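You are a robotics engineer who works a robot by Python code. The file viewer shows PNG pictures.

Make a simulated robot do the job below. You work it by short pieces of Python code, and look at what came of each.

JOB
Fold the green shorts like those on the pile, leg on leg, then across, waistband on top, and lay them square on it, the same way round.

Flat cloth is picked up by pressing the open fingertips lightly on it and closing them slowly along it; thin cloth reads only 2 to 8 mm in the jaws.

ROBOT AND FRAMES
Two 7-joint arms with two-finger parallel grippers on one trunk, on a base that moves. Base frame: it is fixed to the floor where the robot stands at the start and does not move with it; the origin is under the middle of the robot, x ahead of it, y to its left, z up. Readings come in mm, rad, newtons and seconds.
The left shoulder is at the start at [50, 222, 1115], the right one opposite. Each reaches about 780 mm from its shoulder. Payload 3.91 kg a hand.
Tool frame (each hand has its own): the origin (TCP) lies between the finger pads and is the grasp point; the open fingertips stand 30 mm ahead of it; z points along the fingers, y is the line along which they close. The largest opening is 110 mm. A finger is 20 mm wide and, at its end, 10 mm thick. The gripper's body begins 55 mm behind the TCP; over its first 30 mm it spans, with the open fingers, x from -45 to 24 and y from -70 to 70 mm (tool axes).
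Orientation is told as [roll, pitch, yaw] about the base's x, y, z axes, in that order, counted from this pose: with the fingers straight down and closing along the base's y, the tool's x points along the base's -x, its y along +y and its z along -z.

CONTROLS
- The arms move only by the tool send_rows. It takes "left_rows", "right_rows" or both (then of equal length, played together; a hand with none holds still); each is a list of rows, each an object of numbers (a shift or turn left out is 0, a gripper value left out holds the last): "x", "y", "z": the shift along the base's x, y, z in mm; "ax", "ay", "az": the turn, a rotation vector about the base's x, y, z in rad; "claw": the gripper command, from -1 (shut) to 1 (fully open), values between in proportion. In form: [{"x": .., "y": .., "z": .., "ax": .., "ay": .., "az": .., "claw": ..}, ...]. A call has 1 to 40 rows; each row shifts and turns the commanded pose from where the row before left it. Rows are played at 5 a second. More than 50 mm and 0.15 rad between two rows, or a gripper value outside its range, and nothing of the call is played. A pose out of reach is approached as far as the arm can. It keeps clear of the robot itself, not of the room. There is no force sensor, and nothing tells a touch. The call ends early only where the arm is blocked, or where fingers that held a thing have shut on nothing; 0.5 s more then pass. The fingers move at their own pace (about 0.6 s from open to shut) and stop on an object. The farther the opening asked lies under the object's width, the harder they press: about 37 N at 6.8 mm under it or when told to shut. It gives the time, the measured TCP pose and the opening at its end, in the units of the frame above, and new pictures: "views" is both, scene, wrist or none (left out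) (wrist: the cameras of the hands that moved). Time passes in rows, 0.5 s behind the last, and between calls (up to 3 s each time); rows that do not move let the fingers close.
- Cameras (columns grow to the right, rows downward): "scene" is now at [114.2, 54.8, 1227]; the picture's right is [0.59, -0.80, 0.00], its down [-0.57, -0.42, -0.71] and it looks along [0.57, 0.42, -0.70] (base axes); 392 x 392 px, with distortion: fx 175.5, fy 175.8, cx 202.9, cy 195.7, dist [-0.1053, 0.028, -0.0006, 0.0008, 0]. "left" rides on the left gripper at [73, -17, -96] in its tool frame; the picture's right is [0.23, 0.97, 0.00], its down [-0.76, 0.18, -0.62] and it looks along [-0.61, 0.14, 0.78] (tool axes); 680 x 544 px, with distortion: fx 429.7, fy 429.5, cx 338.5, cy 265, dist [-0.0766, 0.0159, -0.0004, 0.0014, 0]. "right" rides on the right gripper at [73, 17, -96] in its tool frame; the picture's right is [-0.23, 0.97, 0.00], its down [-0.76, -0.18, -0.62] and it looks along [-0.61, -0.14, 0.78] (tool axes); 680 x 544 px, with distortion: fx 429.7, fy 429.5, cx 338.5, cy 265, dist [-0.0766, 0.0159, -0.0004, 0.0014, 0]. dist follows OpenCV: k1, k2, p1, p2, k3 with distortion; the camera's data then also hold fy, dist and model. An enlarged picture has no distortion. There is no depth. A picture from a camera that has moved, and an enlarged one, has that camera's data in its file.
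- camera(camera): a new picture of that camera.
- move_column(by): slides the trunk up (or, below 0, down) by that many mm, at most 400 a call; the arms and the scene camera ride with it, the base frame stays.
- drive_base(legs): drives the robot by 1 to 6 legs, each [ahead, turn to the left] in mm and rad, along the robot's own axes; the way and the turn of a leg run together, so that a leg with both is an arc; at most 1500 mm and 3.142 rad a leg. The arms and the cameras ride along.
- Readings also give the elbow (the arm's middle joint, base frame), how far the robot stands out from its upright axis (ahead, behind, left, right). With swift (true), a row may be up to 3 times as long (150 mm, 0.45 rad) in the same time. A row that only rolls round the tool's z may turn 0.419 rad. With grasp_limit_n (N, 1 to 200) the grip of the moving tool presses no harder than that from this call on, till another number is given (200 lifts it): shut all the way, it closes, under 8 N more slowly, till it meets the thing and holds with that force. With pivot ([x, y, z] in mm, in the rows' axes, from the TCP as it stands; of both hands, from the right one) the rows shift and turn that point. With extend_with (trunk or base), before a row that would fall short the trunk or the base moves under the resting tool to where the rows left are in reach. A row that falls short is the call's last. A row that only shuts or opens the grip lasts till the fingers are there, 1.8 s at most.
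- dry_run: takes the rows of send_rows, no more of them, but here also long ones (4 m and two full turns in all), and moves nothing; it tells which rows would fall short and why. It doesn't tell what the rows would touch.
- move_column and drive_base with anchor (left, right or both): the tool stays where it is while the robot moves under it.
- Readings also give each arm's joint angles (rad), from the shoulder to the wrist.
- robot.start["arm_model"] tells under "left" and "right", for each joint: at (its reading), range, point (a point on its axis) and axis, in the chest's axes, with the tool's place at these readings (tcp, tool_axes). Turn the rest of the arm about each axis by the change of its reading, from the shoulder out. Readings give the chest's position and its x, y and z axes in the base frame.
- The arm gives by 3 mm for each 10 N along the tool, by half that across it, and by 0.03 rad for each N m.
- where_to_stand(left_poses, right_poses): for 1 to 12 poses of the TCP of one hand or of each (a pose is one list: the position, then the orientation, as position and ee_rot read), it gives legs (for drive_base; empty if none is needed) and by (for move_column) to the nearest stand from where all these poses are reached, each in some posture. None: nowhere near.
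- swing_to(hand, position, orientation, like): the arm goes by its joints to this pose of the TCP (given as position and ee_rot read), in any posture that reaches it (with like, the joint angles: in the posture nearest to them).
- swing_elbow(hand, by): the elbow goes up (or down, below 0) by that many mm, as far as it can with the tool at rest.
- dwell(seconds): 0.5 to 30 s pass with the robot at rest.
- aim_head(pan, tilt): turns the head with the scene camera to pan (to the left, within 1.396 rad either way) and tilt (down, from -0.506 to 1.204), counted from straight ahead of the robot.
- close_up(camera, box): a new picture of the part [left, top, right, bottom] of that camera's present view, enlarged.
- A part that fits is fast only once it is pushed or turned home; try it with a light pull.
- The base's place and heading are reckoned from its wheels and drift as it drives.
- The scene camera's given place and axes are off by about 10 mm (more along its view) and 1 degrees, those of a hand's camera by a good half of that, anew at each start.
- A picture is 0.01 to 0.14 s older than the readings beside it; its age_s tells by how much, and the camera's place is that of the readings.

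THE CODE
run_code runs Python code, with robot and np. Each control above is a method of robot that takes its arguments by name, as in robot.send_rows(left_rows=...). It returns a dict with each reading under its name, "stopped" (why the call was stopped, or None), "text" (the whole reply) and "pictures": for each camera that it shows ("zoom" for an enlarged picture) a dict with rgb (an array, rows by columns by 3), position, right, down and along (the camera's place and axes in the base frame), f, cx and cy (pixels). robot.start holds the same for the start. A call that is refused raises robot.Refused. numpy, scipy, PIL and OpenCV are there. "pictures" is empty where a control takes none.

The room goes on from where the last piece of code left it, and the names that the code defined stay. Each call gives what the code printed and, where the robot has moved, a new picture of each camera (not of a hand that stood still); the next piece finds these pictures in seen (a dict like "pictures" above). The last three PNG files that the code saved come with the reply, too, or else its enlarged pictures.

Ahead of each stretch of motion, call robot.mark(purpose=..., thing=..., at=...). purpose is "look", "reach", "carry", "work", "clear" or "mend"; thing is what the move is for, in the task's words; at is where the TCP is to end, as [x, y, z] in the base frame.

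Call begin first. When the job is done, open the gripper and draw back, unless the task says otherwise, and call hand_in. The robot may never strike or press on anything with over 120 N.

Request:
begin()

```text
The code runs in /workdir/runs/start0.
t: 0.0
left_position: [245.9, 320.2, 1101.5]
left_ee_rot: [0.0, -0.002, 0.002]
left_opening: 109.9
left_joint angles: [0.412, 2.046, 0.119, 2.279, -0.874, 1.672, -2.468]
left_elbow: [13.0, 486.0, 1249.0]
right_position: [403.6, 12.0, 1105.4]
right_ee_rot: [0.0, -0.002, -0.002]
right_opening: 109.9
right_joint angles: [2.035, 0.188, -1.56, 1.473, 2.018, -1.707, 1.318]
right_elbow: [315.0, -259.0, 1248.0]
trunk travel left (down, up): [-357.0, 126.0]
robot x, y, heading: [-2.3, -2.4, -0.002]
stands out: [450.0, 290.0, 560.0, 310.0]
chest position: [-0.0, -0.0, 1114.7]
chest axes: [[1.0, 0.0, 0.0], [0.0, 1.0, 0.0], [0.0, 0.0, 1.0]]
head pan, tilt: [0.637, 0.78]
at 0 s; pictures: scene, right, left
```

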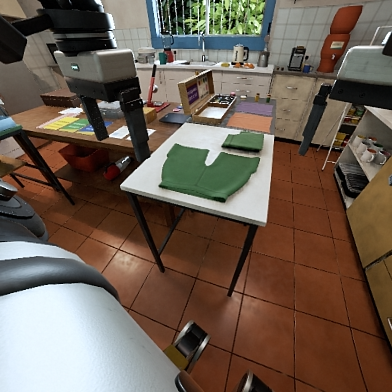

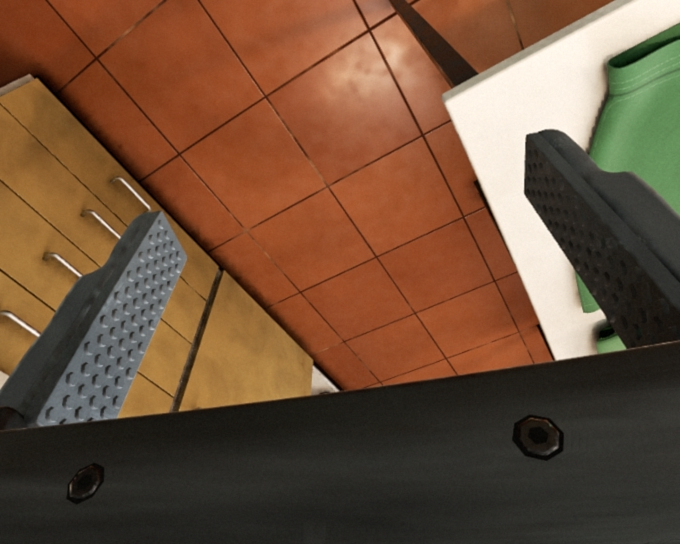

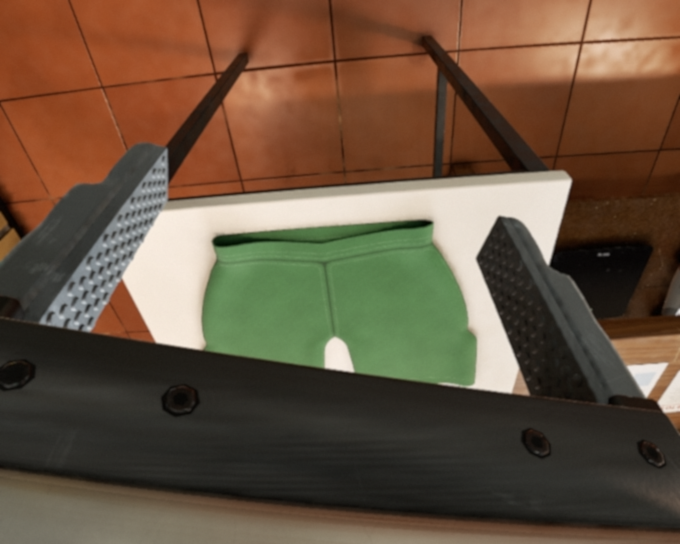

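```python
import numpy as np, cv2
from PIL import Image
print(robot.start.keys())
for k,v in robot.start['pictures'].items():
    print(k,{a:(b if a!='rgb' else b.shape) for a,b in v.items()})
print(robot.start['arm_model'])
r=robot.close_up(camera='scene',box=[110,100,290,250])
z=r['pictures']['zoom']; print({a:(b if a!='rgb' else b.shape) for a,b in z.items()})
Image.fromarray(z['rgb']).save('z0.png')
Z0=z
r=robot.close_up(camera='scene',box=[210,112,276,170])
z=r['pictures']['zoom']; print({a:(b if a!='rgb' else b.shape) for a,b in z.items()})
Image.fromarray(z['rgb']).save('z1.png')
Z1=z
print(r['text'])
```

```text
dict_keys(['stopped', 'text', 't', 'left_position', 'left_ee_rot', 'left_opening', 'left_joint angles', 'left_elbow', 'right_position', 'right_ee_rot', 'right_opening', 'right_joint angles', 'right_elbow', 'trunk travel left (down, up)', 'robot x, y, heading', 'stands out', 'chest position', 'chest axes', 'head pan, tilt', 'pictures', 'arm_model'])
scene {'position': array([ 114.2,   54.8, 1227. ]), 'right': array([ 0.5944, -0.8042,  0.    ]), 'down': array([-0.5656, -0.4181, -0.7109]), 'along': array([ 0.5716,  0.4225, -0.7033]), 'f': 175.5, 'cx': 202.9, 'cy': 195.7, 'fy': 175.8, 'dist': array([-0.1053,  0.028 , -0.0006,  0.0008,  0.    ]), 'model': 'radial', 'age_s': 0.046, 'rgb': (392, 392, 3)}
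right {'position': array([ 331. ,   28.5, 1202.5]), 'right': array([ 2.300e-01,  9.732e-01, -6.000e-04]), 'down': array([ 0.761 , -0.1794,  0.6234]), 'along': array([ 0.6066, -0.1439, -0.7819]), 'f': 429.7, 'cx': 338.5, 'cy': 265.0, 'fy': 429.5, 'dist': array([-0.0766,  0.0159, -0.0004,  0.0014,  0.    ]), 'model': 'radial', 'age_s': 0.037, 'rgb': (544, 680, 3)}
left {'position': array([ 172.7,  302.5, 1197.7]), 'right': array([-0.2267,  0.9739, -0.001 ]), 'down': array([0.7617, 0.1779, 0.6231]), 'along': array([ 0.6069,  0.1406, -0.7822]), 'f': 429.7, 'cx': 338.5, 'cy': 265.0, 'fy': 429.5, 'dist': array([-0.0766,  0.0159, -0.0004,  0.0014,  0.    ]), 'model': 'radial', 'age_s': 0.027, 'rgb': (544, 680, 3)}
{'left': {'at': [0.4112, 2.04465, 0.11921, 2.27923, -0.87424, 1.67272, -2.46755], 'range': [[-1.15192, 2.96706], [-0.40143, 2.56563], [-2.56563, 2.56563], [0.03491, 2.51327], [-2.86234, 2.86234], [-2.00713, 2.00713], [-3.00197, 3.00197]], 'point': [[50.0, 157.8, 0.0], [50.0, 222.2, 0.0], [33.7, 301.7, 37.3], [13.1, 486.0, 134.4], [93.3, 441.6, 156.6], [245.6, 320.1, 176.8], [245.6, 320.2, 121.8]], 'axis': [[0.0, -1.0, 0.0], [0.9166, 0.0, 0.3998], [0.1824, -0.8898, -0.4183], [0.4622, 0.4531, -0.7622], [-0.7777, 0.6202, -0.1029], [0.6234, 0.7819, 0.0011], [-0.0016, -0.0001, 1.0]], 'slides': [False, False, False, False, False, False, False], 'tcp': [245.9, 320.2, -13.2], 'tool_axes': [[-1.0, -0.001, -0.0016], [-0.001, 1.0, 0.0001], [0.0016, 0.0001, -1.0]]}, 'right': {'at': [2.0354, 0.18919, -1.56032, 1.47288, 2.0169, -1.70676, 1.31842], 'range': [[-1.15192, 2.96706], [-0.40143, 2.56563], [-2.56563, 2.56563], [0.03491, 2.51327], [-2.86234, 2.86234], [-2.00713, 2.00713], [-3.00197, 3.00197]], 'point': [[50.0, -157.8, 0.0], [50.0, -222.2, 0.0], [128.4, -239.0, 39.3], [314.6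, -258.6, 132.9], [354.6, -175.9, 154.0], [403.3, 11.9, 180.7], [403.4, 11.9, 125.7]], 'axis': [[0.0, -1.0, 0.0], [0.4481, 0.0, -0.894], [0.878, -0.1881, 0.4401], [-0.4499, -0.0103, 0.893], [0.2486, 0.959, 0.1363], [0.968, -0.2511, 0.0015], [0.0017, 0.0003, -1.0]], 'slides': [False, False, False, False, False, False, False], 'tcp': [403.6, 12.0, -9.3], 'tool_axes': [[-1.0, 0.0015, -0.0017], [0.0015, 1.0, 0.0003], [0.0017, 0.0003, -1.0]]}}
{'position': array([ 114.2,   54.8, 1227. ]), 'right': array([ 0.5944, -0.8042,  0.    ]), 'down': array([-0.5656, -0.4181, -0.7109]), 'along': array([ 0.5716,  0.4225, -0.7033]), 'f': 361.6, 'cx': 202.9, 'cy': 242.0, 'age_s': 0.046, 'rgb': (392, 392, 3)}
{'position': array([ 114.2,   54.8, 1227. ]), 'right': array([ 0.5944, -0.8042,  0.    ]), 'down': array([-0.5656, -0.4181, -0.7109]), 'along': array([ 0.5716,  0.4225, -0.7033]), 'f': 998.0, 'cx': -40.5, 'cy': 515.9, 'age_s': 0.046, 'rgb': (392, 392, 3)}
5.69 times; it has an f, cx and cy of its own
at 0 s; pictures: z0.png, z1.png
```

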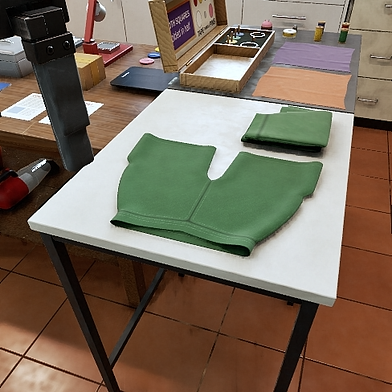

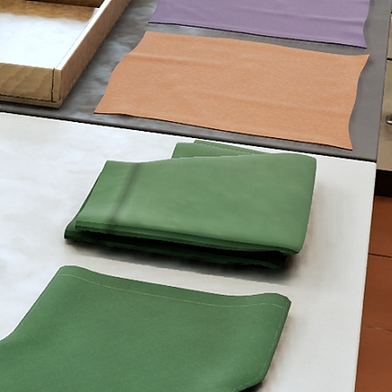

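```python
def ray(p,u,v):
    fx=p['f']; fy=p.get('fy',fx)
    if 'dist' in p:
        K=np.array([[fx,0,p['cx']],[0,fy,p['cy']],[0,0,1.]])
        xy=cv2.undistortPointsIter(np.array([[[u,v]]],float),K,np.array(p['dist'],float),None,None,(cv2.TERM_CRITERIA_COUNT|cv2.TERM_CRITERIA_EPS,100,1e-9))[0,0]
    else: xy=((u-p['cx'])/fx,(v-p['cy'])/fy)
    d=xy[0]*np.array(p['right'])+xy[1]*np.array(p['down'])+np.array(p['along'])
    return np.array(p['position'],float),d/np.linalg.norm(d)
def onz(p,u,v,z):
    o,d=ray(p,u,v); return o+d*(z-o[2])/d[2]
def tri(*obs):
    A=np.zeros((3,3));b=np.zeros(3);R=[]
    for p,u,v in obs:
        o,d=ray(p,u,v);M=np.eye(3)-np.outer(d,d);A+=M;b+=M@o;R.append((o,M))
    X=np.linalg.solve(A,b)
    return X.round(1),[round(float(np.linalg.norm(M@(X-o))),1) for o,M in R]
def proj(p,X):
    X=np.atleast_2d(np.array(X,float))-np.array(p['position'])
    x=X@np.array(p['right']);y=X@np.array(p['down']);z=X@np.array(p['along'])
    x=x/z;y=y/z
    if 'dist' in p:
        k1,k2,p1,p2,k3=p['dist'];r2=x*x+y*y;f=1+k1*r2+k2*r2*r2+k3*r2**3
        x,y=x*f+2*p1*x*y+p2*(r2+2*x*x),y*f+p1*(r2+2*y*y)+2*p2*x*y
    return np.stack([p['f']*x+p['cx'],p.get('fy',p['f'])*y+p['cy']],-1)
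def crop(p,box,s,name,grid=None):
    im=p['rgb'][box[1]:box[3],box[0]:box[2]]
    im=cv2.resize(im,None,fx=s,fy=s,interpolation=cv2.INTER_CUBIC)
    if grid:
        im=im.copy()
        for u in range((box[0]//grid+1)*grid,box[2],grid):
            x=int((u-box[0]+.5)*s);cv2.line(im,(x,0),(x,8),(255,255,0),1);cv2.putText(im,str(u),(x-12,20),0,.38,(255,255,0),1)
        for v in range((box[1]//grid+1)*grid,box[3],grid):
            y=int((v-box[1]+.5)*s);cv2.line(im,(0,y),(8,y),(255,255,0),1);cv2.putText(im,str(v),(10,y+4),0,.38,(255,255,0),1)
    Image.fromarray(im).save(name)
S0=robot.start['pictures']
print('table near-left',tri((Z0,28,222),(S0['left'],571,179)))
print('table near-right',tri((Z0,336,298),(S0['right'],443,97)))
print('waist left',tri((Z0,111,219),(S0['left'],432,222)))
print('waist right',tri((Z0,250,248),(S0['left'],213,238),(S0['right'],608,66)))
print('crotch',tri((Z0,211,180),(S0['left'],335,336)))
print('hem outer left',tri((Z0,146,133),(S0['left'],475,385)))
crop(Z0,[0,60,392,330],3,'a.png',20)
crop(S0['left'],[140,140,600,420],2.5,'b.png',20)
crop(S0['right'],[420,0,680,380],2.5,'c.png',20)
```

```text
table near-left (array([309.8, 573. , 814.7]), [0.2, 0.2])
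table near-right (array([463.2,  87.7, 824. ]), [2.3, 2.3])
waist left (array([385.9, 448.5, 829.7]), [3.3, 3.3])
waist right (array([465.9, 229.4, 824.5]), [6.4, 7.2, 1.1])
crotch (array([599.1, 395.6, 808.7]), [3.7, 3.7])
hem outer left (array([662.3, 629.1, 807.9]), [4.7, 4.7])
at 0 s; pictures: a.png, b.png, c.png
```

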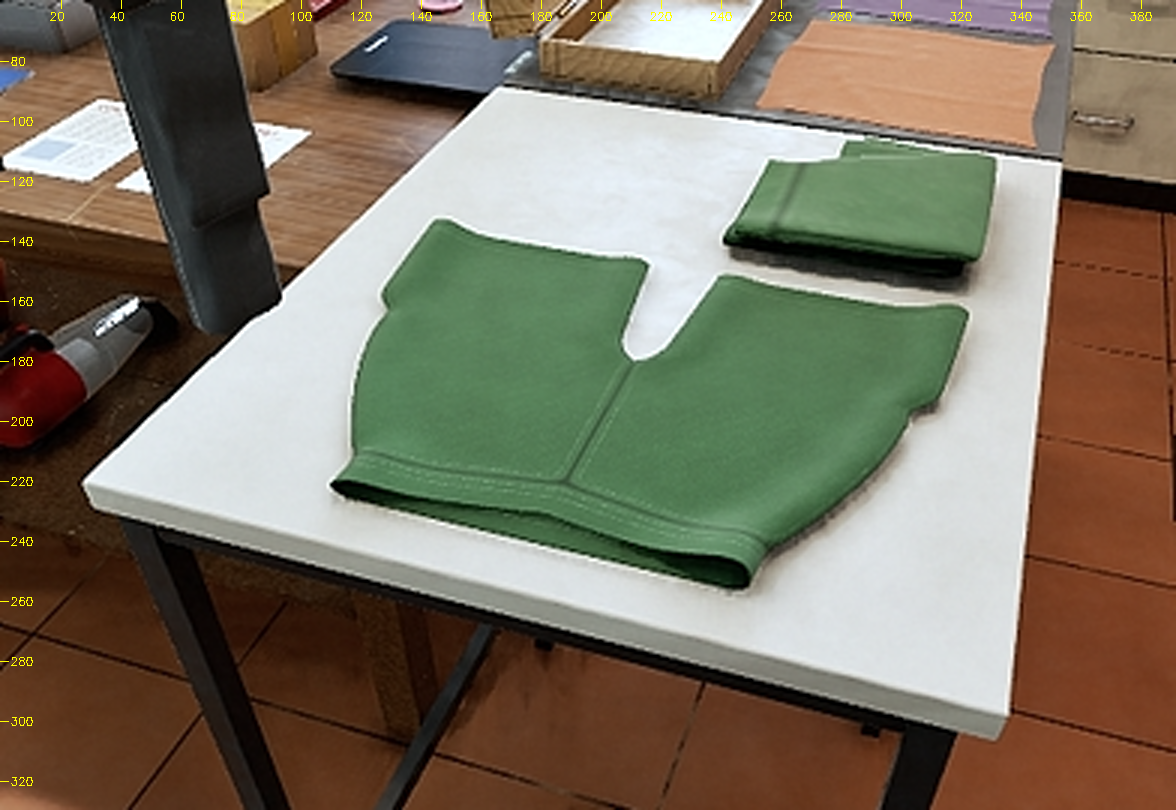

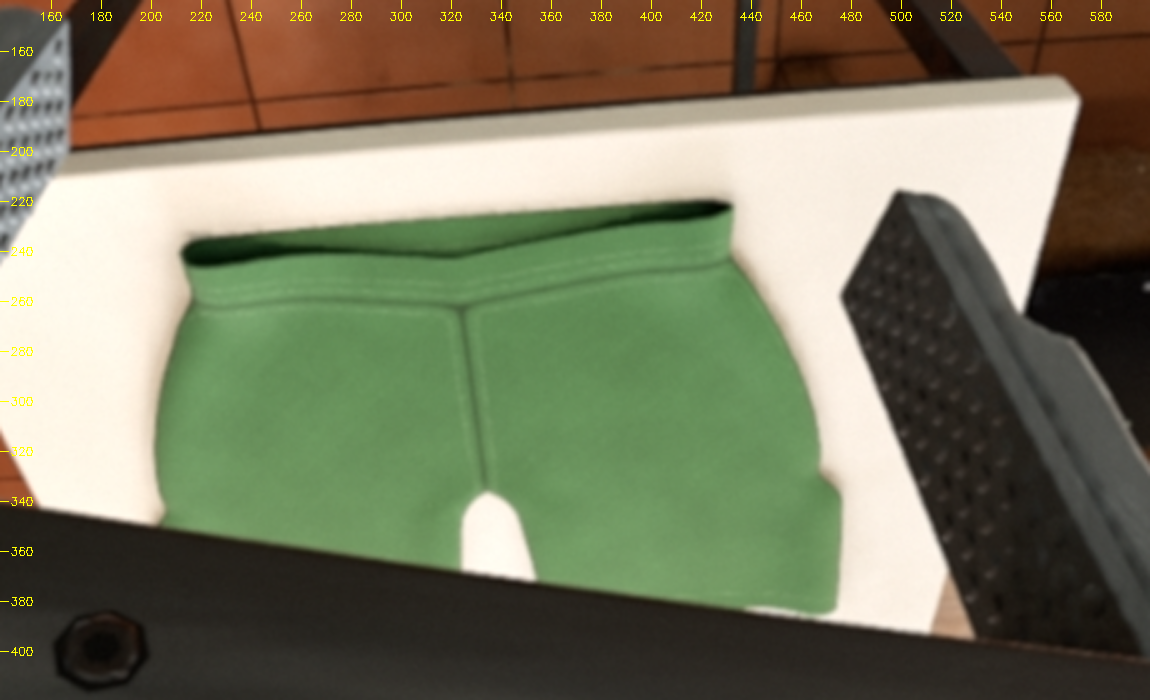

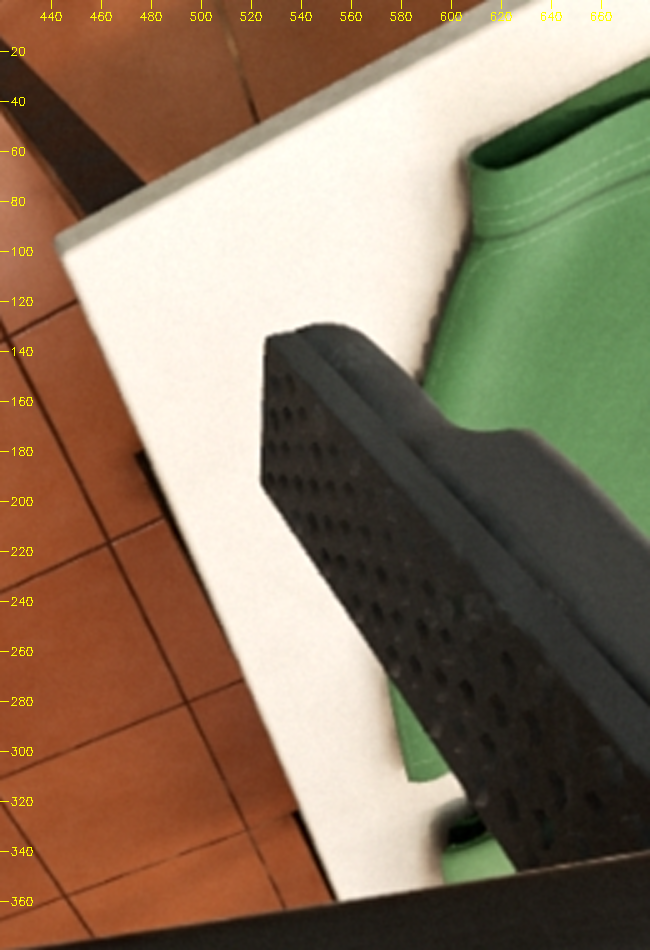

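```python
def topview(p,z,c,ang,half=(400,400),s=1.2,name=None,grid=50,pts=None):
    # up = direction ang (rad) ; left = ang+90
    H=int(2*half[0]*s);W=int(2*half[1]*s)
    a=half[0]-(np.arange(H)+.5)/s; b=half[1]-(np.arange(W)+.5)/s
    A,B=np.meshgrid(a,b,indexing='ij')
    e1=np.array([np.cos(ang),np.sin(ang)]);e2=np.array([-e1[1],e1[0]])
    X=np.stack([c[0]+A*e1[0]+B*e2[0],c[1]+A*e1[1]+B*e2[1],np.full_like(A,z)],-1).reshape(-1,3)
    uv=proj(p,X).reshape(H,W,2).astype(np.float32)
    D=(X-np.array(p['position'])); dd=D@np.array(p['along']); bad=(dd/np.linalg.norm(D,axis=1)<0.45).reshape(H,W)
    uv[bad]=-10
    im=cv2.remap(p['rgb'],uv[...,0],uv[...,1],cv2.INTER_CUBIC)
    if grid:
        ov=im.copy()
        for g in range(-int(half[0]//grid)*grid,int(half[0])+1,grid):
            y=int((half[0]-g)*s);cv2.line(ov,(0,y),(W,y),(0,0,255),1);cv2.putText(im,str(g),(2,y-2),0,.4,(255,255,0),1);cv2.putText(ov,str(g),(2,y-2),0,.4,(255,255,0),1)
        for g in range(-int(half[1]//grid)*grid,int(half[1])+1,grid):
            x=int((half[1]-g)*s);cv2.line(ov,(x,0),(x,H),(0,0,255),1);cv2.putText(im,str(g),(x+2,12),0,.4,(255,255,0),1);cv2.putText(ov,str(g),(x+2,12),0,.4,(255,255,0),1)
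        im=cv2.addWeighted(im,.75,ov,.25,0)
    if name: Image.fromarray(im).save(name)
    return im
for n,(u,v) in dict(nl=(28,222),nr=(336,298),fr=(353,113),fl=(167,88.5)).items(): print(n,onz(Z0,u,v,817).round())
topview(Z0,817,(700,450),0,(450,450),1.1,'a.png')
topview(Z1,835,(880,380),0,(200,200),2,'b.png')
topview(S0['left'],817,(700,450),0,(450,450),1.1,'c.png')
```

```text
nl [309. 570. 817.]
nr [468.  86. 817.]
fr [1044.  272.  817.]
fl [883. 749. 817.]
at 0 s; pictures: a.png, b.png, c.png
```

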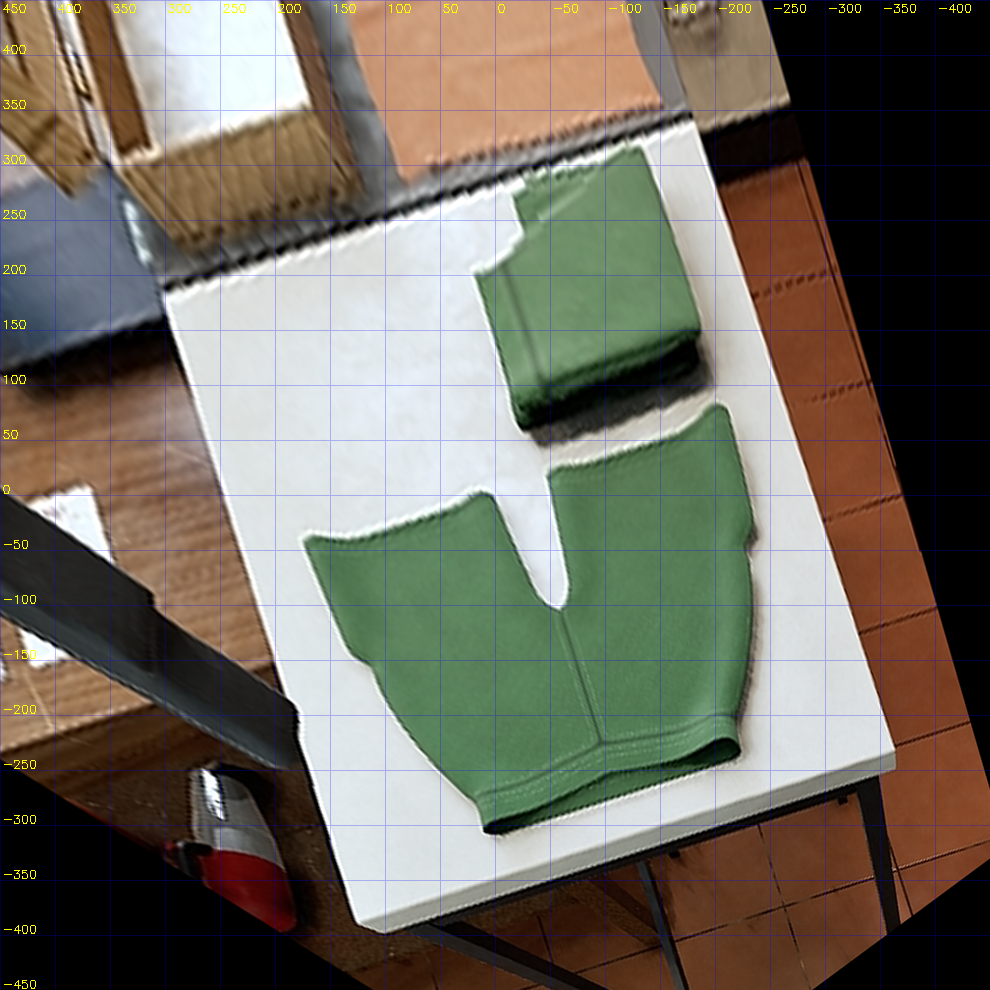

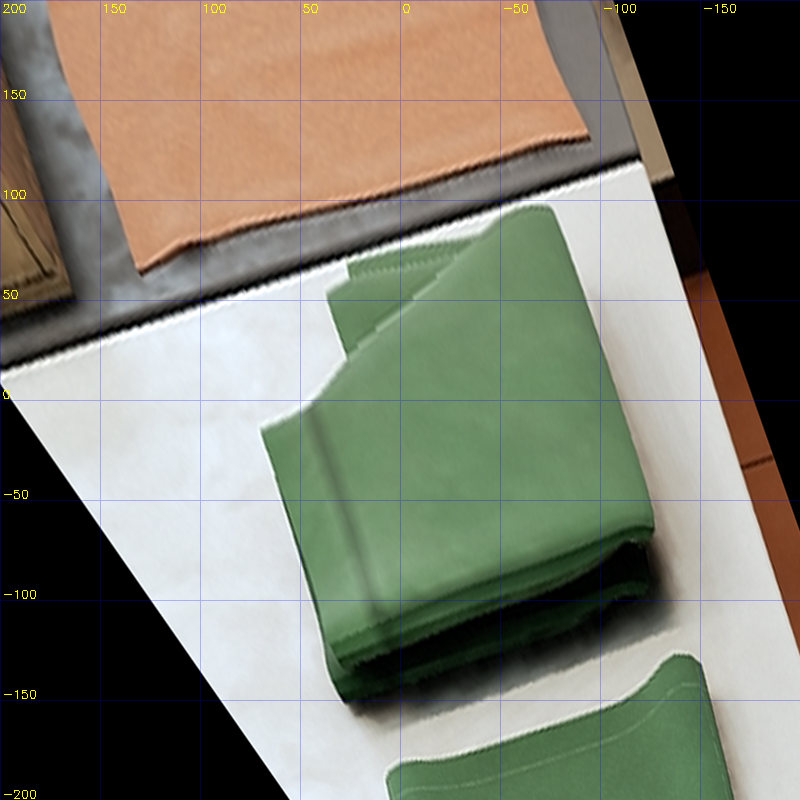

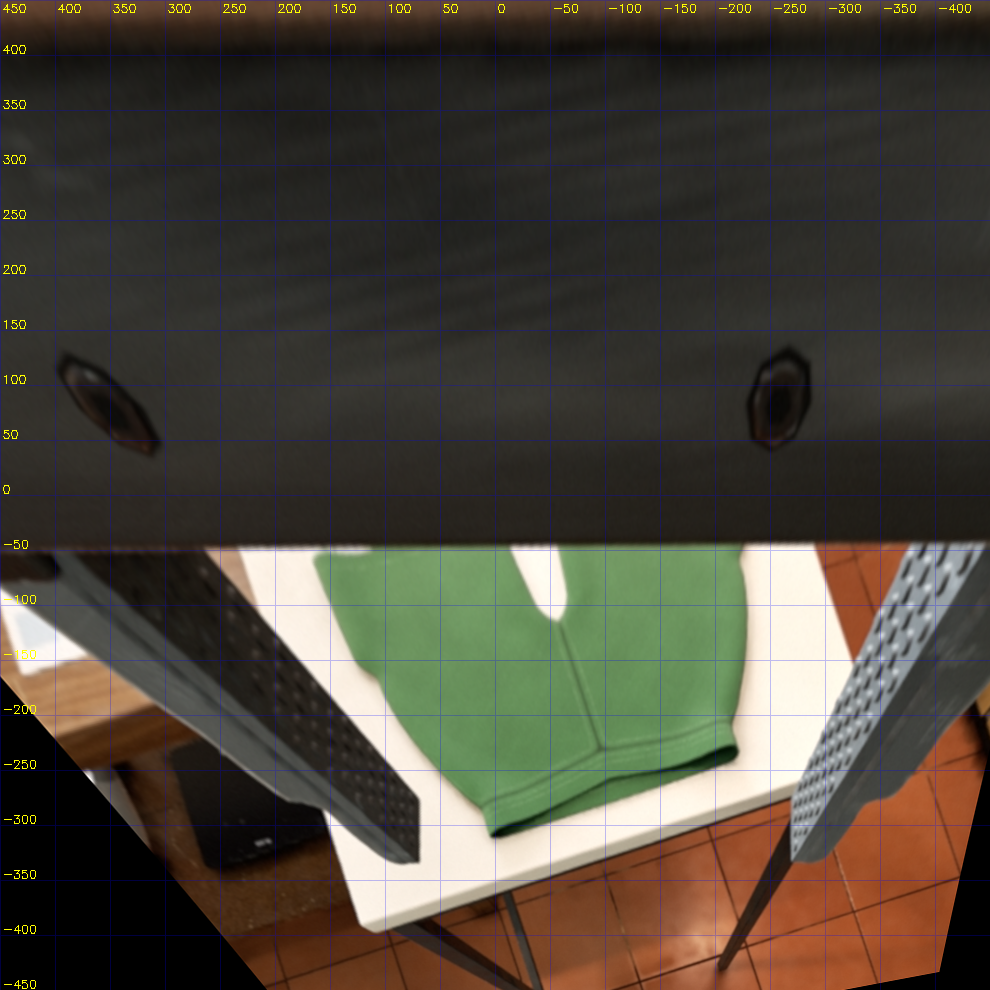

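```python
TA=np.deg2rad(17.7)
eu=np.array([np.cos(TA),np.sin(TA),0]);ev=np.array([-np.sin(TA),np.cos(TA),0])
def uv(X): X=np.array(X,float); return np.array([X@eu,X@ev,X[2]]).round(1)
def xy(u,v,z=0): return u*eu+v*ev+np.array([0,0,z])
topview(S0['scene'],0,(0,0),TA,(2500,1600),0.22,'a.png',grid=200)
topview(S0['right'],0,(0,0),TA,(2500,1600),0.22,'b.png',grid=200)
r=robot.close_up(camera='scene',box=[232,110,392,330])
Image.fromarray(cv2.resize(r['pictures']['zoom']['rgb'],None,fx=2,fy=2,interpolation=cv2.INTER_CUBIC)).save('c.png')
```

```text
at 0 s; pictures: a.png, b.png, c.png
```

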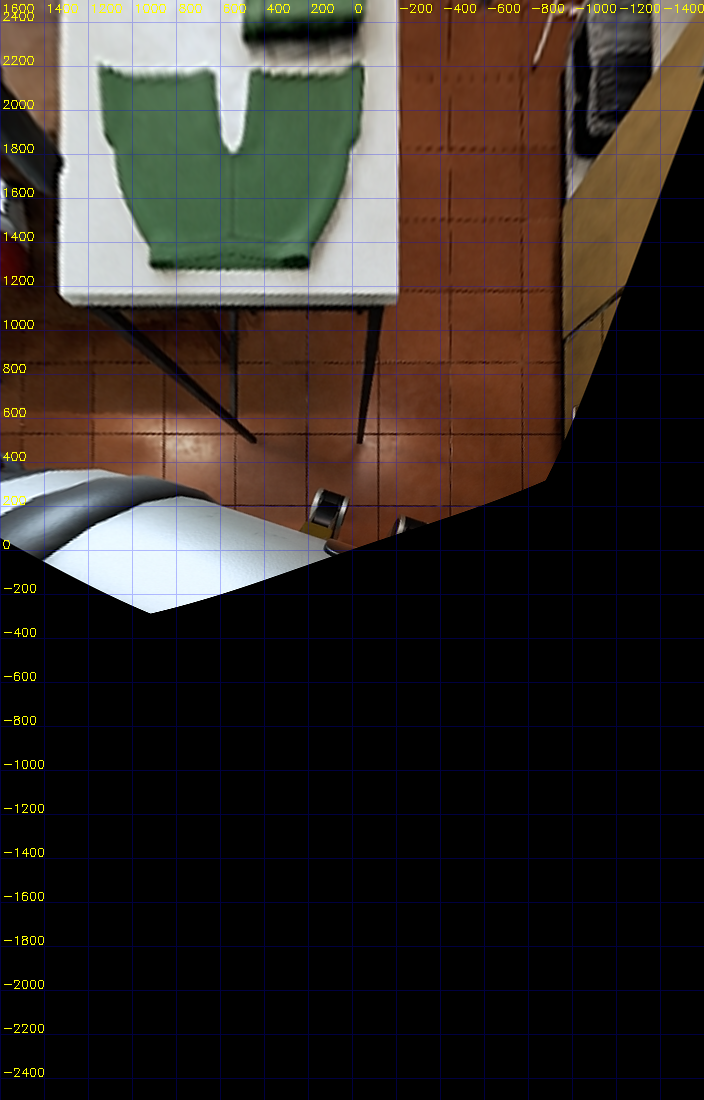

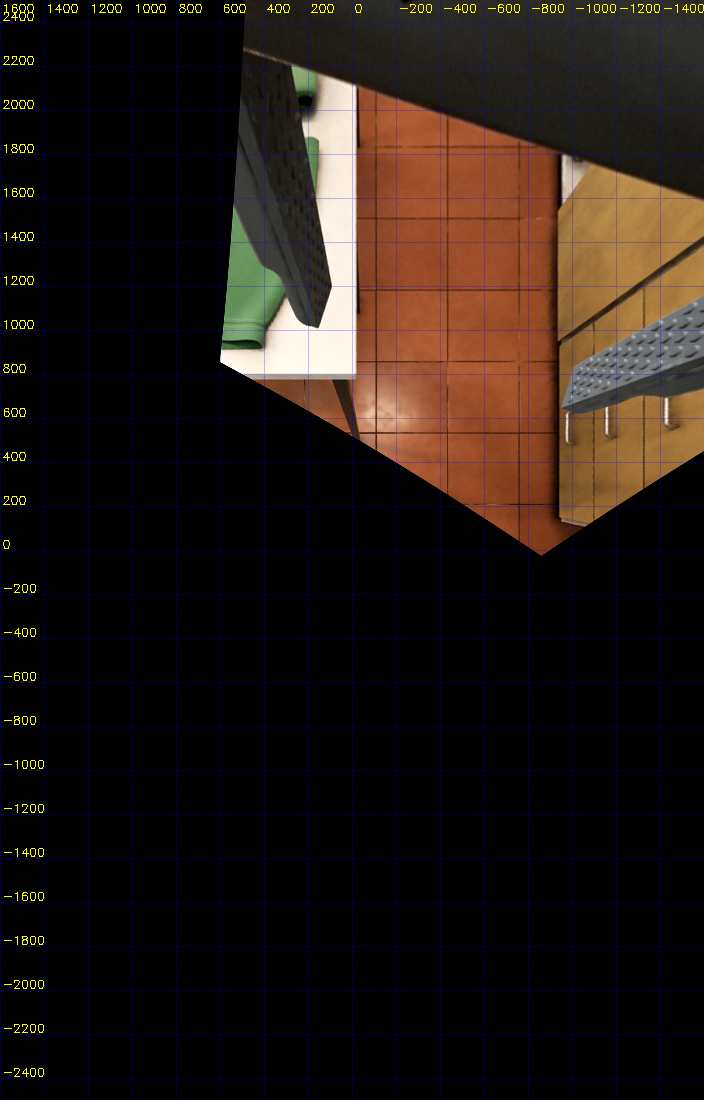

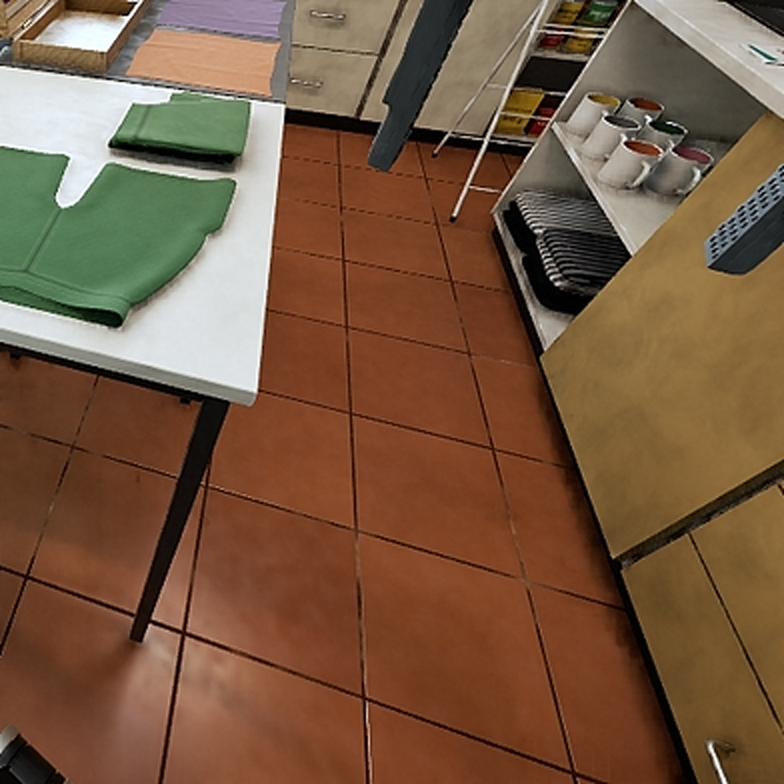

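```python
r=robot.close_up(camera='scene',box=[150,292,280,392]); zb=r['pictures']['zoom']
Image.fromarray(cv2.resize(zb['rgb'],None,fx=2,fy=2,interpolation=cv2.INTER_CUBIC)).save('a.png')
for (u,v) in [(191,321),(209,335),(176,343),(196,360),(250,373),(270,388)]:
    print((u,v),[onz(S0['scene'],u,v,z)[:2].round() for z in (0,80,160)])
r=robot.close_up(camera='scene',box=[115,170,275,310]); zb=r['pictures']['zoom']
im=(255*(zb['rgb']/255.)**0.55).astype(np.uint8)
Image.fromarray(cv2.resize(im,None,fx=2,fy=2,interpolation=cv2.INTER_CUBIC)).save('b.png')
print('legs',uv(onz(S0['scene'],230,295,0)),uv(onz(S0['scene'],163,271,0)))
for n,(u,v) in dict(wl=(111,221),wr=(249,254),hl=(145,132),hli=(216,146),hri=(240,151),hr=(322,162),cr=(211,180),nl=(127,158),nr=(313,194)).items(): print(n,uv(onz(Z0,u,v,820)))
print(robot.where_to_stand(left_poses=[list(xy(540,295,847))+[0,0,TA+np.pi/2]],right_poses=[list(xy(790,370,847))+[0,0,TA+np.pi/2],list(xy(1000,20,880))+[0,0,TA+np.pi/2]])['text'])
```

```text
(191, 321) [array([217., 219.]), array([210., 209.]), array([203., 198.])]
(209, 335) [array([223.,  92.]), array([216.,  90.]), array([208.,  87.])]
(176, 343) [array([ 81., 218.]), array([ 83., 207.]), array([ 85., 197.])]
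(196, 360) [array([89., 83.]), array([90., 81.]), array([92., 79.])]
(250, 373) [array([ 211., -174.]), array([ 205., -159.]), array([ 199., -144.])]
(270, 388) [array([ 221., -278.]), array([ 214., -256.]), array([ 207., -235.])]
legs [491.7 -43.    0. ] [494.  440.6   0. ]
wl [512.7 314.1 820. ]
wr [512.9  73.8 820. ]
hl [814.1 392.8 820. ]
hli [806.8 218.8 820. ]
hri [803.5 163.8 820. ]
hr [815.9  -7.2 820. ]
cr [681.5 189.9 820. ]
nl [700.3 380.5 820. ]
nr [699.8  -2.3 820. ]
legs: None
by: None
at 0 s; pictures: scene, a.png, b.png
```

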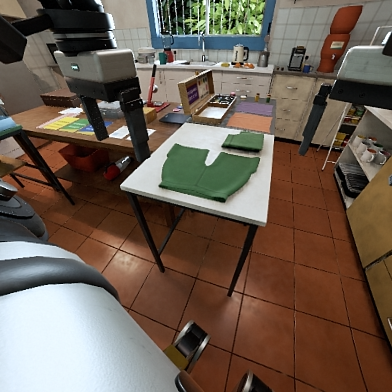

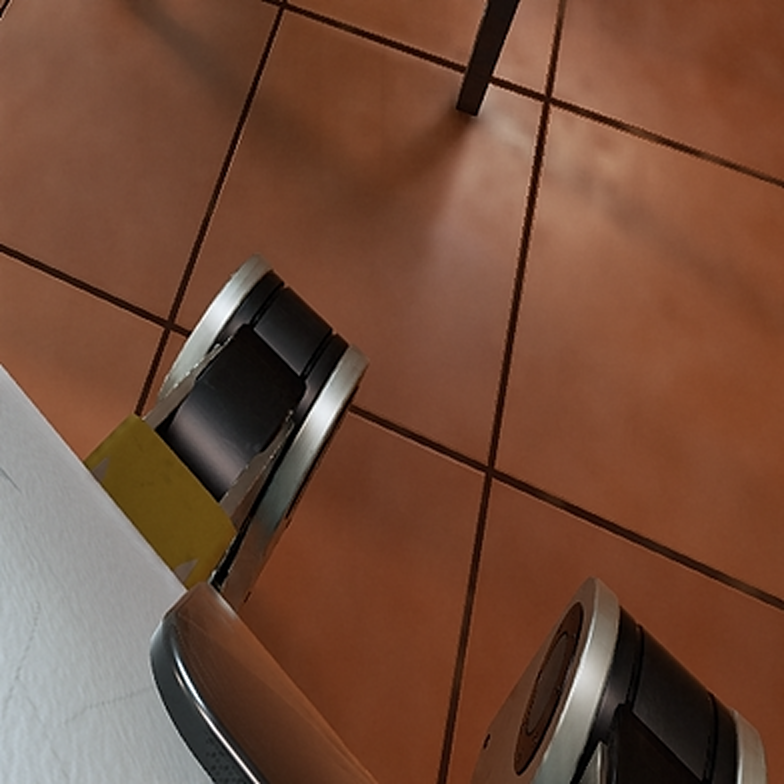

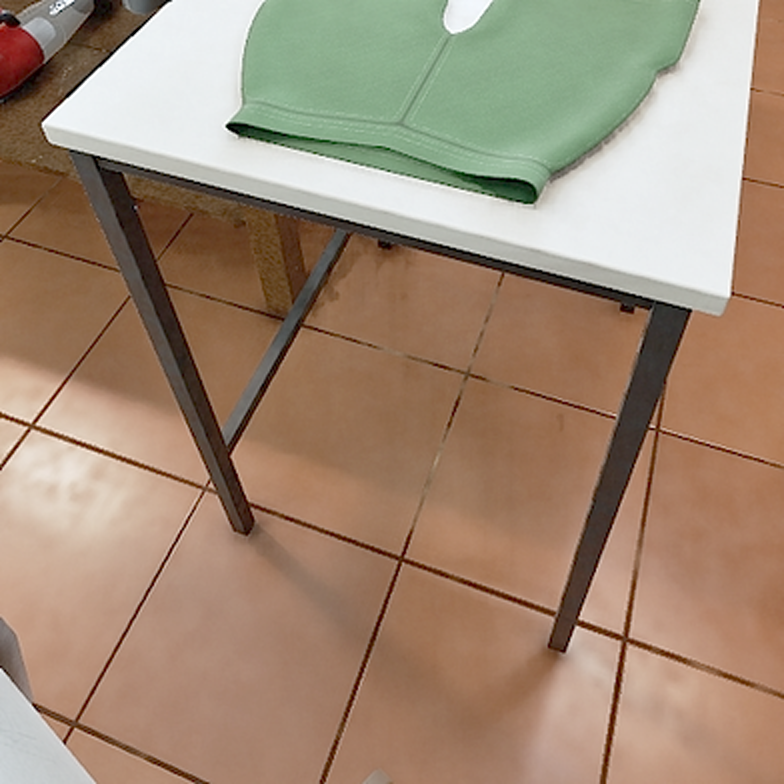

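```python
from scipy.spatial.transform import Rotation as Rot, Slerp
R0=np.diag([-1.,1,-1])
def rpy2R(e): return Rot.from_euler('xyz',e)      # rotation counted from the fingers-down pose
last=robot.start
def cur(h,r=None):
    r=r or last
    return np.array(r[h+'_position'],float),rpy2R(r[h+'_ee_rot'])
def row(p0,R_0,p1,R_1,claw=None):
    d=p1-p0;w=(R_1*R_0.inv()).as_rotvec()
    o=dict(x=float(d[0]),y=float(d[1]),z=float(d[2]),ax=float(w[0]),ay=float(w[1]),az=float(w[2]))
    if claw is not None:o['claw']=float(claw)
    return o
def longrows(h,poses):
    p,R=cur(h);o=[]
    for q,Q in poses:
        q=np.array(q,float);o.append(row(p,R,q,Q));p,R=q,Q
    return o
D=np.deg2rad
def Rz(a): return Rot.from_euler('z',D(a))
def Ry(a): return Rot.from_euler('y',D(a))
def Rx(a): return Rot.from_euler('x',D(a))
# robot-frame test: stand A (v0=-215,u0=774), then B (130 back)
L=[((510,244,930),Rz(-90)),((510,244,847),Rz(-90)),((475,244,930),Ry(-15)*Rz(-90)),((410,244,855),Ry(-42)*Rz(-90)),((370,244,920),Ry(-42)*Rz(-90)),
   ((480,245,920),Rz(0)),((480,245,847),Rz(0)),((480,110,980),Rx(15)),((480,-45,870),Rx(30)),((480,-45,950),Rx(20))]
Rr=[((585,-23,930),Rz(90)),((588,-23,847),Rz(90)),((475,-23,1000),Ry(-15)*Rz(90)),((335,-23,855),Ry(-42)*Rz(90)),((300,-23,920),Ry(-42)*Rz(90))]
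print(robot.dry_run(left_rows=longrows('left',L))['text'])
print(robot.dry_run(right_rows=longrows('right',Rr))['text'])
```

```text
left hand would fall short: row 1, 2, 3, 4, 5, 6, 8, 9, 10 (row 1: joint 1, 7 at its end (1 is at the shoulder); short by 170.0 mm and 0.82 rad; the last pose is in reach with the trunk moved by 100.0 mm; with extend_with the robot looks for a place from which the rows are in reach)
every row is in reach
at 0 s; pictures: scene
```

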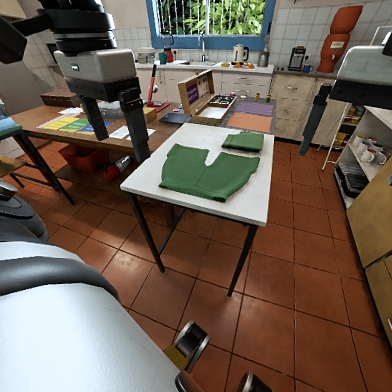

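```python
from scipy.optimize import least_squares
AM=robot.start['arm_model']
def fk(h,q,full=False):
    m=AM[h];R=np.eye(3);t=np.zeros(3);pts=[]
    for i in range(7):
        a=np.array(m['axis'][i]);a=a/np.linalg.norm(a);p=np.array(m['point'][i])
        pts.append(R@p+t)
        Ri=Rot.from_rotvec(a*(q[i]-m['at'][i])).as_matrix()
        t=R@(p-Ri@p)+t;R=R@Ri
    tcp=R@np.array(m['tcp'])+t
    T=R@np.array(m['tool_axes']).T
    return (tcp,T,pts) if full else (tcp,T)
def ik(h,p,Rr,q0,chest=1115,wq=2.0,elbow=None):
    m=AM[h];lo,hi=np.array(m['range']).T
    Tt=Rr.as_matrix()@R0;pt=np.array(p,float)-[0,0,chest]
    def f(q):
        t,T,pts=fk(h,q,True)
        e=[t-pt,300*Rot.from_matrix(T@Tt.T).as_rotvec(),wq*(q-q0)]
        return np.concatenate(e)
    s=least_squares(f,np.clip(q0,lo+.021,hi-.021),bounds=(lo+.02,hi-.02))
    e=f(s.x);return s.x,np.linalg.norm(e[:3]),np.linalg.norm(e[3:6])/300
def sols(h,p,Rr,n=25,chest=1115):
    m=AM[h];lo,hi=np.array(m['range']).T;rng=np.random.default_rng(0);out=[]
    for i in range(n):
        q,ep,er=ik(h,p,Rr,rng.uniform(lo,hi),chest,wq=.05)
        if ep<1 and er<.01: out.append(q)
    return out
np.set_printoptions(precision=2,suppress=True,linewidth=160)
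for yaw in (-90,90):
    print('yaw',yaw)
    for q in sorted(sols('left',(510,244,847),Rz(yaw)),key=lambda q:q[5]):
        print(q,(fk('left',q,True)[2][3]+[0,0,1115]).round())
```

```text
yaw -90
[ 0.79  0.43 -0.48  1.44  0.7  -1.99 -1.17] [257. 339. 934.]
[ 0.81  0.47 -0.54  1.44  0.76 -1.96 -1.13] [258. 347. 941.]
[ 1.97  0.5  -2.55  1.44 -1.01  0.92  2.13] [ 302.  355. 1203.]
[ 1.97  0.5  -2.55  1.44 -1.01  0.92  2.13] [ 302.  355. 1203.]
[ 0.83 -0.38  0.58  1.44  2.41  1.97  1.05] [268. 122. 938.]
[ 0.83 -0.38  0.58  1.44  2.41  1.97  1.05] [268. 122. 938.]
[ 0.79  0.43 -0.48  1.44 -2.44  1.99  1.97] [257. 338. 934.]
yaw 90
[ 0.79  0.43 -0.48  1.44  0.7  -1.99  1.98] [257. 339. 934.]
[ 1.82  0.64 -2.24  1.44  1.86 -1.1   2.23] [ 294.  388. 1163.]
[ 1.92  0.56 -2.44  1.44 -1.11  0.98 -0.96] [ 299.  368. 1190.]
[ 1.53  0.74 -1.77  1.44 -1.57  1.34 -0.87] [ 282.  409. 1102.]
[ 1.34  0.75 -1.47  1.44 -1.73  1.49 -0.88] [ 276.  410. 1064.]
[ 1.13  0.71 -1.14  1.44 -1.92  1.65 -0.93] [ 269.  402. 1021.]
[ 0.83 -0.38  0.58  1.44  2.41  1.97 -2.09] [268. 122. 938.]
[ 0.79  0.43 -0.48  1.44 -2.44  1.99 -1.17] [257. 338. 934.]
at 0 s; pictures: none, as the robot has not moved
```

```python
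seq=[(((510,244,930),Rz(90)),((585,-23,930),Rz(90))),
(((510,244,847),Rz(90)),((588,-23,847),Rz(90))),
(((475,244,930),Ry(-15)*Rz(90)),((475,-23,1000),Ry(-15)*Rz(90))),
(((410,244,855),Ry(-42)*Rz(90)),((335,-23,855),Ry(-42)*Rz(90))),
(((370,244,920),Ry(-42)*Rz(90)),((300,-23,920),Ry(-42)*Rz(90))),
(((480,245,920),Rz(179)),((330,-200,1000),Rz(30))),
(((480,245,847),Rz(179)),((330,-200,1000),Rz(30))),
(((480,110,980),Rx(15)*Rz(179)),((330,-250,1000),Rz(30))),
(((480,-45,870),Rx(30)*Rz(179)),((330,-250,1000),Rz(30))),
(((480,-45,950),Rx(20)*Rz(179)),((330,-250,1000),Rz(30))),
(((510,100,950),Rz(179)),((330,-100,1000),Rz(0))),
(((510,100,950),Rz(179)),((380,100,950),Rz(0))),
(((510,100,847),Rz(179)),((380,100,847),Rz(0))),
(((510,100,1030),Rz(179)),((380,100,1030),Rz(0))),
(((500,20,1030),Rz(224)),((408,-72,1030),Rz(45))),
(((460,-106,1030),Rz(269)),((460,-236,1030),Rz(90))),
(((330,-106,900),Ry(-50)*Rz(269)),((330,-236,900),Ry(-50)*Rz(90))),
(((290,-106,940),Ry(-50)*Rz(269)),((290,-236,940),Ry(-50)*Rz(90))),
]
for n in (5,10,18):
  try: print(n,robot.dry_run(left_rows=longrows('left',[s[0] for s in seq[:n]]),right_rows=longrows('right',[s[1] for s in seq[:n]]))['text'])
  except robot.Refused as e: print(n,e)
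for k,h in enumerate(('left','right')):
    q=np.array(last[h+'_joint angles']);p,R=cur(h)
    for s in seq:
        p1,R1=np.array(s[k][0],float),s[k][1];sl=Slerp([0,1],Rot.concatenate([R,R1]))
        for t in np.linspace(0,1,6)[1:]: q,ep,er=ik(h,p+(p1-p)*t,sl(t),q)
        p,R=p1,R1;pts=fk(h,q,True)[2]
        print(h,p,q,round(ep,1),round(er,2),(pts[3]+[0,0,1115]).round(),(pts[5]+[0,0,1115]).round())
```

```text
5 left hand would fall short: row 2, 5 (row 2: joint 1, 2 at its end (1 is at the shoulder); short by 28.0 mm and 0.0 rad; the last pose is in reach with the trunk moved by 50.0 mm; with extend_with the robot looks for a place from which the rows are in reach)
10 left hand would fall short: row 2, 5, 6, 8, 9, 10 (row 2: joint 1, 2 at its end (1 is at the shoulder); short by 28.0 mm and 0.0 rad; the last pose is in reach with the trunk moved by 100.0 mm; with extend_with the robot looks for a place from which the rows are in reach)
18 left hand would fall short: row 2, 5, 6, 8, 9, 10, 11, 12, 13, 14, 15, 16, 17, 18 (row 2: joint 1, 2 at its end (1 is at the shoulder); short by 28.0 mm and 0.0 rad; another posture of the arm reaches the last pose; with extend_with the robot looks for a place from which the rows are in reach)
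right hand would fall short: row 17, 18 (row 17: joint 4 at its end (1 is at the shoulder); short by 61.0 mm and 0.279 rad; the last pose is in reach with the trunk moved by -250.0 mm; with extend_with the robot looks for a place from which the rows are in reach)
left [510. 244. 930.] [-1.05  2.55  0.75  1.47 -1.06  1.15 -0.98] 0.0 0.0 [ 278.  378. 1228.] [ 510.  244. 1120.]
left [510. 244. 847.] [-1.13  2.55  0.63  1.54 -1.1   0.92 -0.95] 19.0 0.03 [ 286.  380. 1208.] [ 491.  255. 1047.]
left [475. 244. 930.] [-0.84  2.44  0.58  1.89 -1.38  0.84 -0.64] 0.0 0.0 [ 236.  406. 1258.] [ 426.  244. 1114.]
left [410. 244. 855.] [-1.13  2.18  0.52  2.35 -2.81  0.98  0.35] 0.0 0.0 [ 218.  461. 1175.] [283. 244. 996.]
left [370. 244. 920.] [-1.    1.96  0.68  2.49 -2.51  1.07  0.02] 20.5 0.03 [ 162.  493. 1168.] [ 266.  247. 1059.]
left [480. 245. 920.] [-1.13  2.4   0.92  1.63 -1.25  1.23  0.71] 0.0 0.0 [ 263.  412. 1202.] [ 480.  245. 1110.]
left [480. 245. 847.] [-1.13  2.55  0.62  1.61 -1.14  0.91  0.67] 2.3 0.0 [ 286.  380. 1208.] [ 478.  246. 1038.]
left [480. 110. 980.] [-1.13  2.55  1.21  1.77 -1.37  1.51  1.07] 59.9 0.13 [ 286.  374. 1218.] [ 436.  131. 1176.]
left [480. -45. 870.] [-1.13  2.55  1.09  2.01 -1.5   1.31  1.28] 209.8 0.43 [ 286.  375. 1216.] [ 383.  119. 1124.]
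left [480. -45. 950.] [-1.13  2.55  1.24  1.94 -1.39  1.35  1.24] 172.9 0.36 [ 285.  374. 1218.] [ 392.  110. 1168.]
left [510. 100. 950.] [-1.13  2.55  1.09  1.68 -1.23  1.21  0.94] 54.1 0.11 [ 286.  375. 1216.] [ 464.  157. 1151.]
left [510. 100. 950.] [-1.13  2.55  1.09  1.68 -1.23  1.21  0.94] 54.1 0.11 [ 286.  375. 1216.] [ 464.  157. 1151.]
left [510. 100. 847.] [-1.13  2.55  0.84  1.78 -1.28  0.91  0.96] 84.4 0.14 [ 286.  377. 1211.] [ 446.  179. 1075.]
left [ 510.  100. 1030.] [-1.13  2.55  1.3   1.6  -1.22  1.45  0.93] 46.8 0.1 [ 285.  373. 1219.] [ 469.  150. 1219.]
left [ 500.   20. 1030.] [-1.13  2.55  1.34  1.73 -1.22  1.35  1.86] 89.8 0.19 [ 285.  373. 1220.] [ 435.  127. 1218.]
left [ 460. -106. 1030.] [-1.13  2.55  1.39  1.92 -1.23  1.2   2.84] 161.6 0.32 [ 284.  373. 1221.] [ 384.  102. 1214.]
left [ 330. -106.  900.] [-1.13  2.55  1.25  2.27 -1.94  1.05  2.98] 183.4 0.51 [ 285.  374. 1219.] [ 303.   95. 1145.]
left [ 290. -106.  940.] [-1.13  2.55  1.39  2.32 -1.87  1.16  2.98] 179.6 0.52 [ 285.  373. 1221.] [ 277.   89. 1172.]
right [585. -23. 930.] [ 1.62 -0.06 -1.69  0.61  1.7  -1.54 -0.91] 0.0 0.0 [ 346. -184. 1126.] [ 585.  -23. 1120.]
right [588. -23. 847.] [ 1.47 -0.13 -1.73  0.47  1.66 -1.41 -0.98] 0.0 0.0 [ 341. -165. 1081.] [ 588.  -23. 1037.]
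right [ 475.  -23. 1000.] [ 1.83  0.31 -1.67  1.63  1.57 -1.47 -0.25] 0.0 0.0 [ 330. -295. 1188.] [ 426.  -23. 1184.]
right [335. -23. 855.] [ 1.57  0.16 -2.06  2.28  0.65 -1.67  0.7 ] 0.0 0.0 [ 347. -252. 1104.] [208. -23. 996.]
right [300. -23. 920.] [ 1.65  0.13 -1.86  2.44  0.87 -1.84  0.74] 0.0 0.0 [ 347. -242. 1133.] [ 173.  -23. 1061.]
right [ 330. -200. 1000.] [ 1.68  1.01 -1.4   2.24  1.78 -1.74  0.73] 0.0 0.0 [ 224. -463. 1137.] [ 330. -200. 1190.]
right [ 330. -200. 1000.] [ 1.68  1.01 -1.4   2.24  1.78 -1.74  0.73] 0.0 0.0 [ 224. -463. 1137.] [ 330. -200. 1190.]
right [ 330. -250. 1000.] [ 1.67  1.18 -1.39  2.24  1.77 -1.76  0.56] 0.0 0.0 [ 181. -490. 1131.] [ 330. -250. 1190.]
right [ 330. -250. 1000.] [ 1.67  1.18 -1.39  2.24  1.77 -1.76  0.56] 0.0 0.0 [ 181. -490. 1131.] [ 330. -250. 1190.]
right [ 330. -250. 1000.] [ 1.67  1.18 -1.39  2.24  1.77 -1.76  0.56] 0.0 0.0 [ 181. -490. 1131.] [ 330. -250. 1190.]
right [ 330. -100. 1000.] [ 1.72  0.64 -1.45  2.15  1.79 -1.68  1.52] 0.0 0.0 [ 297. -385. 1155.] [ 330. -100. 1190.]
right [380. 100. 950.] [ 1.64 -0.05 -1.57  1.47  1.64 -1.58  1.52] 0.0 0.0 [ 345. -187. 1137.] [ 380.  100. 1140.]
right [380. 100. 847.] [ 1.47 -0.07 -1.72  1.43  1.49 -1.41  1.51] 0.0 0.0 [ 344. -183. 1083.] [ 380.  100. 1037.]
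right [ 380.  100. 1030.] [ 1.77 -0.07 -1.45  1.4   1.76 -1.71  1.5 ] 0.0 0.0 [ 339. -183. 1177.] [ 380.  100. 1220.]
right [ 408.  -72. 1030.] [ 1.7   0.47 -1.38  1.77  1.74 -1.79  0.54] 0.0 0.0 [ 321. -339. 1155.] [ 408.  -72. 1220.]
right [ 460. -236. 1030.] [ 1.66  0.84 -1.35  1.67  1.66 -1.85 -0.72] 0.0 0.0 [ 263. -430. 1138.] [ 460. -236. 1220.]
right [ 330. -236.  900.] [ 1.06  1.31 -1.65  2.49  0.14 -1.17 -0.03] 59.9 0.02 [ 134. -504. 1066.] [ 236. -245.  992.]
right [ 290. -236.  940.] [ 1.28  1.43 -1.64  2.49  0.5  -1.05 -0.23] 107.7 0.11 [ 109. -514. 1096.] [ 255. -271. 1038.]
at 0 s; pictures: scene
```

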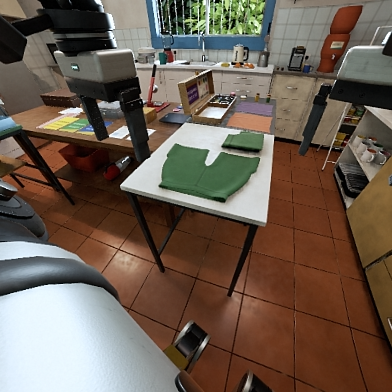

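```python
def simlegs(s,legs,n=30):
    x,y,h=s;P=[(x,y,h)]
    for d,a in legs:
        for i in range(n):
            x+=d/n*np.cos(h+a/n/2);y+=d/n*np.sin(h+a/n/2);h+=a/n;P.append((x,y,h))
    return np.array(P)
b=robot.start['robot x, y, heading'];s0=(*uv([b[0],b[1],0])[:2],b[2]-TA)
def mk(p): 
    return [[170,D(-64)-s0[2]],[p[0],0],[p[1],D(56)],[140*D(98),D(98)]]
sol=least_squares(lambda p:simlegs(s0,mk(p))[-1,:2]-[774,-335],[150,400]);legs=mk(sol.x);print(legs,sol.fun)
P=simlegs(s0,legs)
def rectdist(P,pt,box):
    d=np.array(pt)-P[:,:2];c,s=np.cos(P[:,2]),np.sin(P[:,2]);x=d[:,0]*c+d[:,1]*s;y=-d[:,0]*s+d[:,1]*c
    return np.hypot(np.maximum(0,np.maximum(box[0]-x,x-box[1])),np.maximum(0,abs(y)-box[2])).min()
for pt in [(492,-43),(1056,-43),(470,-60)]: print(pt,rectdist(P,pt,(-290,230,300)),rectdist(P,pt,(-290,230,240)))
print('cabinet',min(rectdist(P,(u,-895),(-290,230,300)) for u in range(100,1500,20)))
q0=np.array(last['left_joint angles']);q1,_,_=ik('left',(480,244,950),Rz(90),np.array([1.6,.74,-1.77,1.44,-1.57,1.34,-.87]))
print(q1)
for t in np.linspace(0,1,11):
    tc,T,pts=fk('left',q0+(q1-q0)*t,True);print((tc+[0,0,1115]).round(),T[:,2].round(2),(pts[3]+[0,0,1115]).round())
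```

```text
[[170, np.float64(-0.8060874436733746)], [np.float64(10.33940997365003), 0], [np.float64(627.6469071218116), np.float64(0.9773843811168246)], [np.float64(239.459173373622), np.float64(1.710422666954443)]] [-0. -0.]
(492, -43) 21.586471496316673 74.88658090741428
(1056, -43) 62.000000000049624 74.88658090746041
(470, -60) 0.0 49.981373763742006
cabinet 33.334972439333605
[ 1.74  0.84 -1.73  1.63 -1.46  1.54 -0.8 ]
[ 246.  320. 1102.] [ 0.  0. -1.] [  13.  486. 1250.]
[ 265.  336. 1091.] [ 0.04 -0.13 -0.99] [  14.  502. 1213.]
[ 286.  345. 1074.] [ 0.07 -0.24 -0.97] [  25.  513. 1177.]
[ 310.  346. 1053.] [ 0.07 -0.33 -0.94] [  44.  519. 1146.]
[ 336.  339. 1031.] [ 0.06 -0.39 -0.92] [  71.  520. 1120.]
[ 362.  324. 1010.] [ 0.03 -0.41 -0.91] [ 102.  516. 1103.]
[388. 304. 990.] [ 0.   -0.41 -0.91] [ 137.  507. 1094.]
[412. 281. 973.] [-0.03 -0.36 -0.93] [ 173.  493. 1094.]
[434. 262. 960.] [-0.04 -0.28 -0.96] [ 207.  476. 1104.]
[457. 248. 951.] [-0.04 -0.16 -0.99] [ 236.  455. 1123.]
[480. 244. 950.] [-0. -0. -1.] [ 260.  431. 1148.]
at 0 s; pictures: none, as the robot has not moved
```

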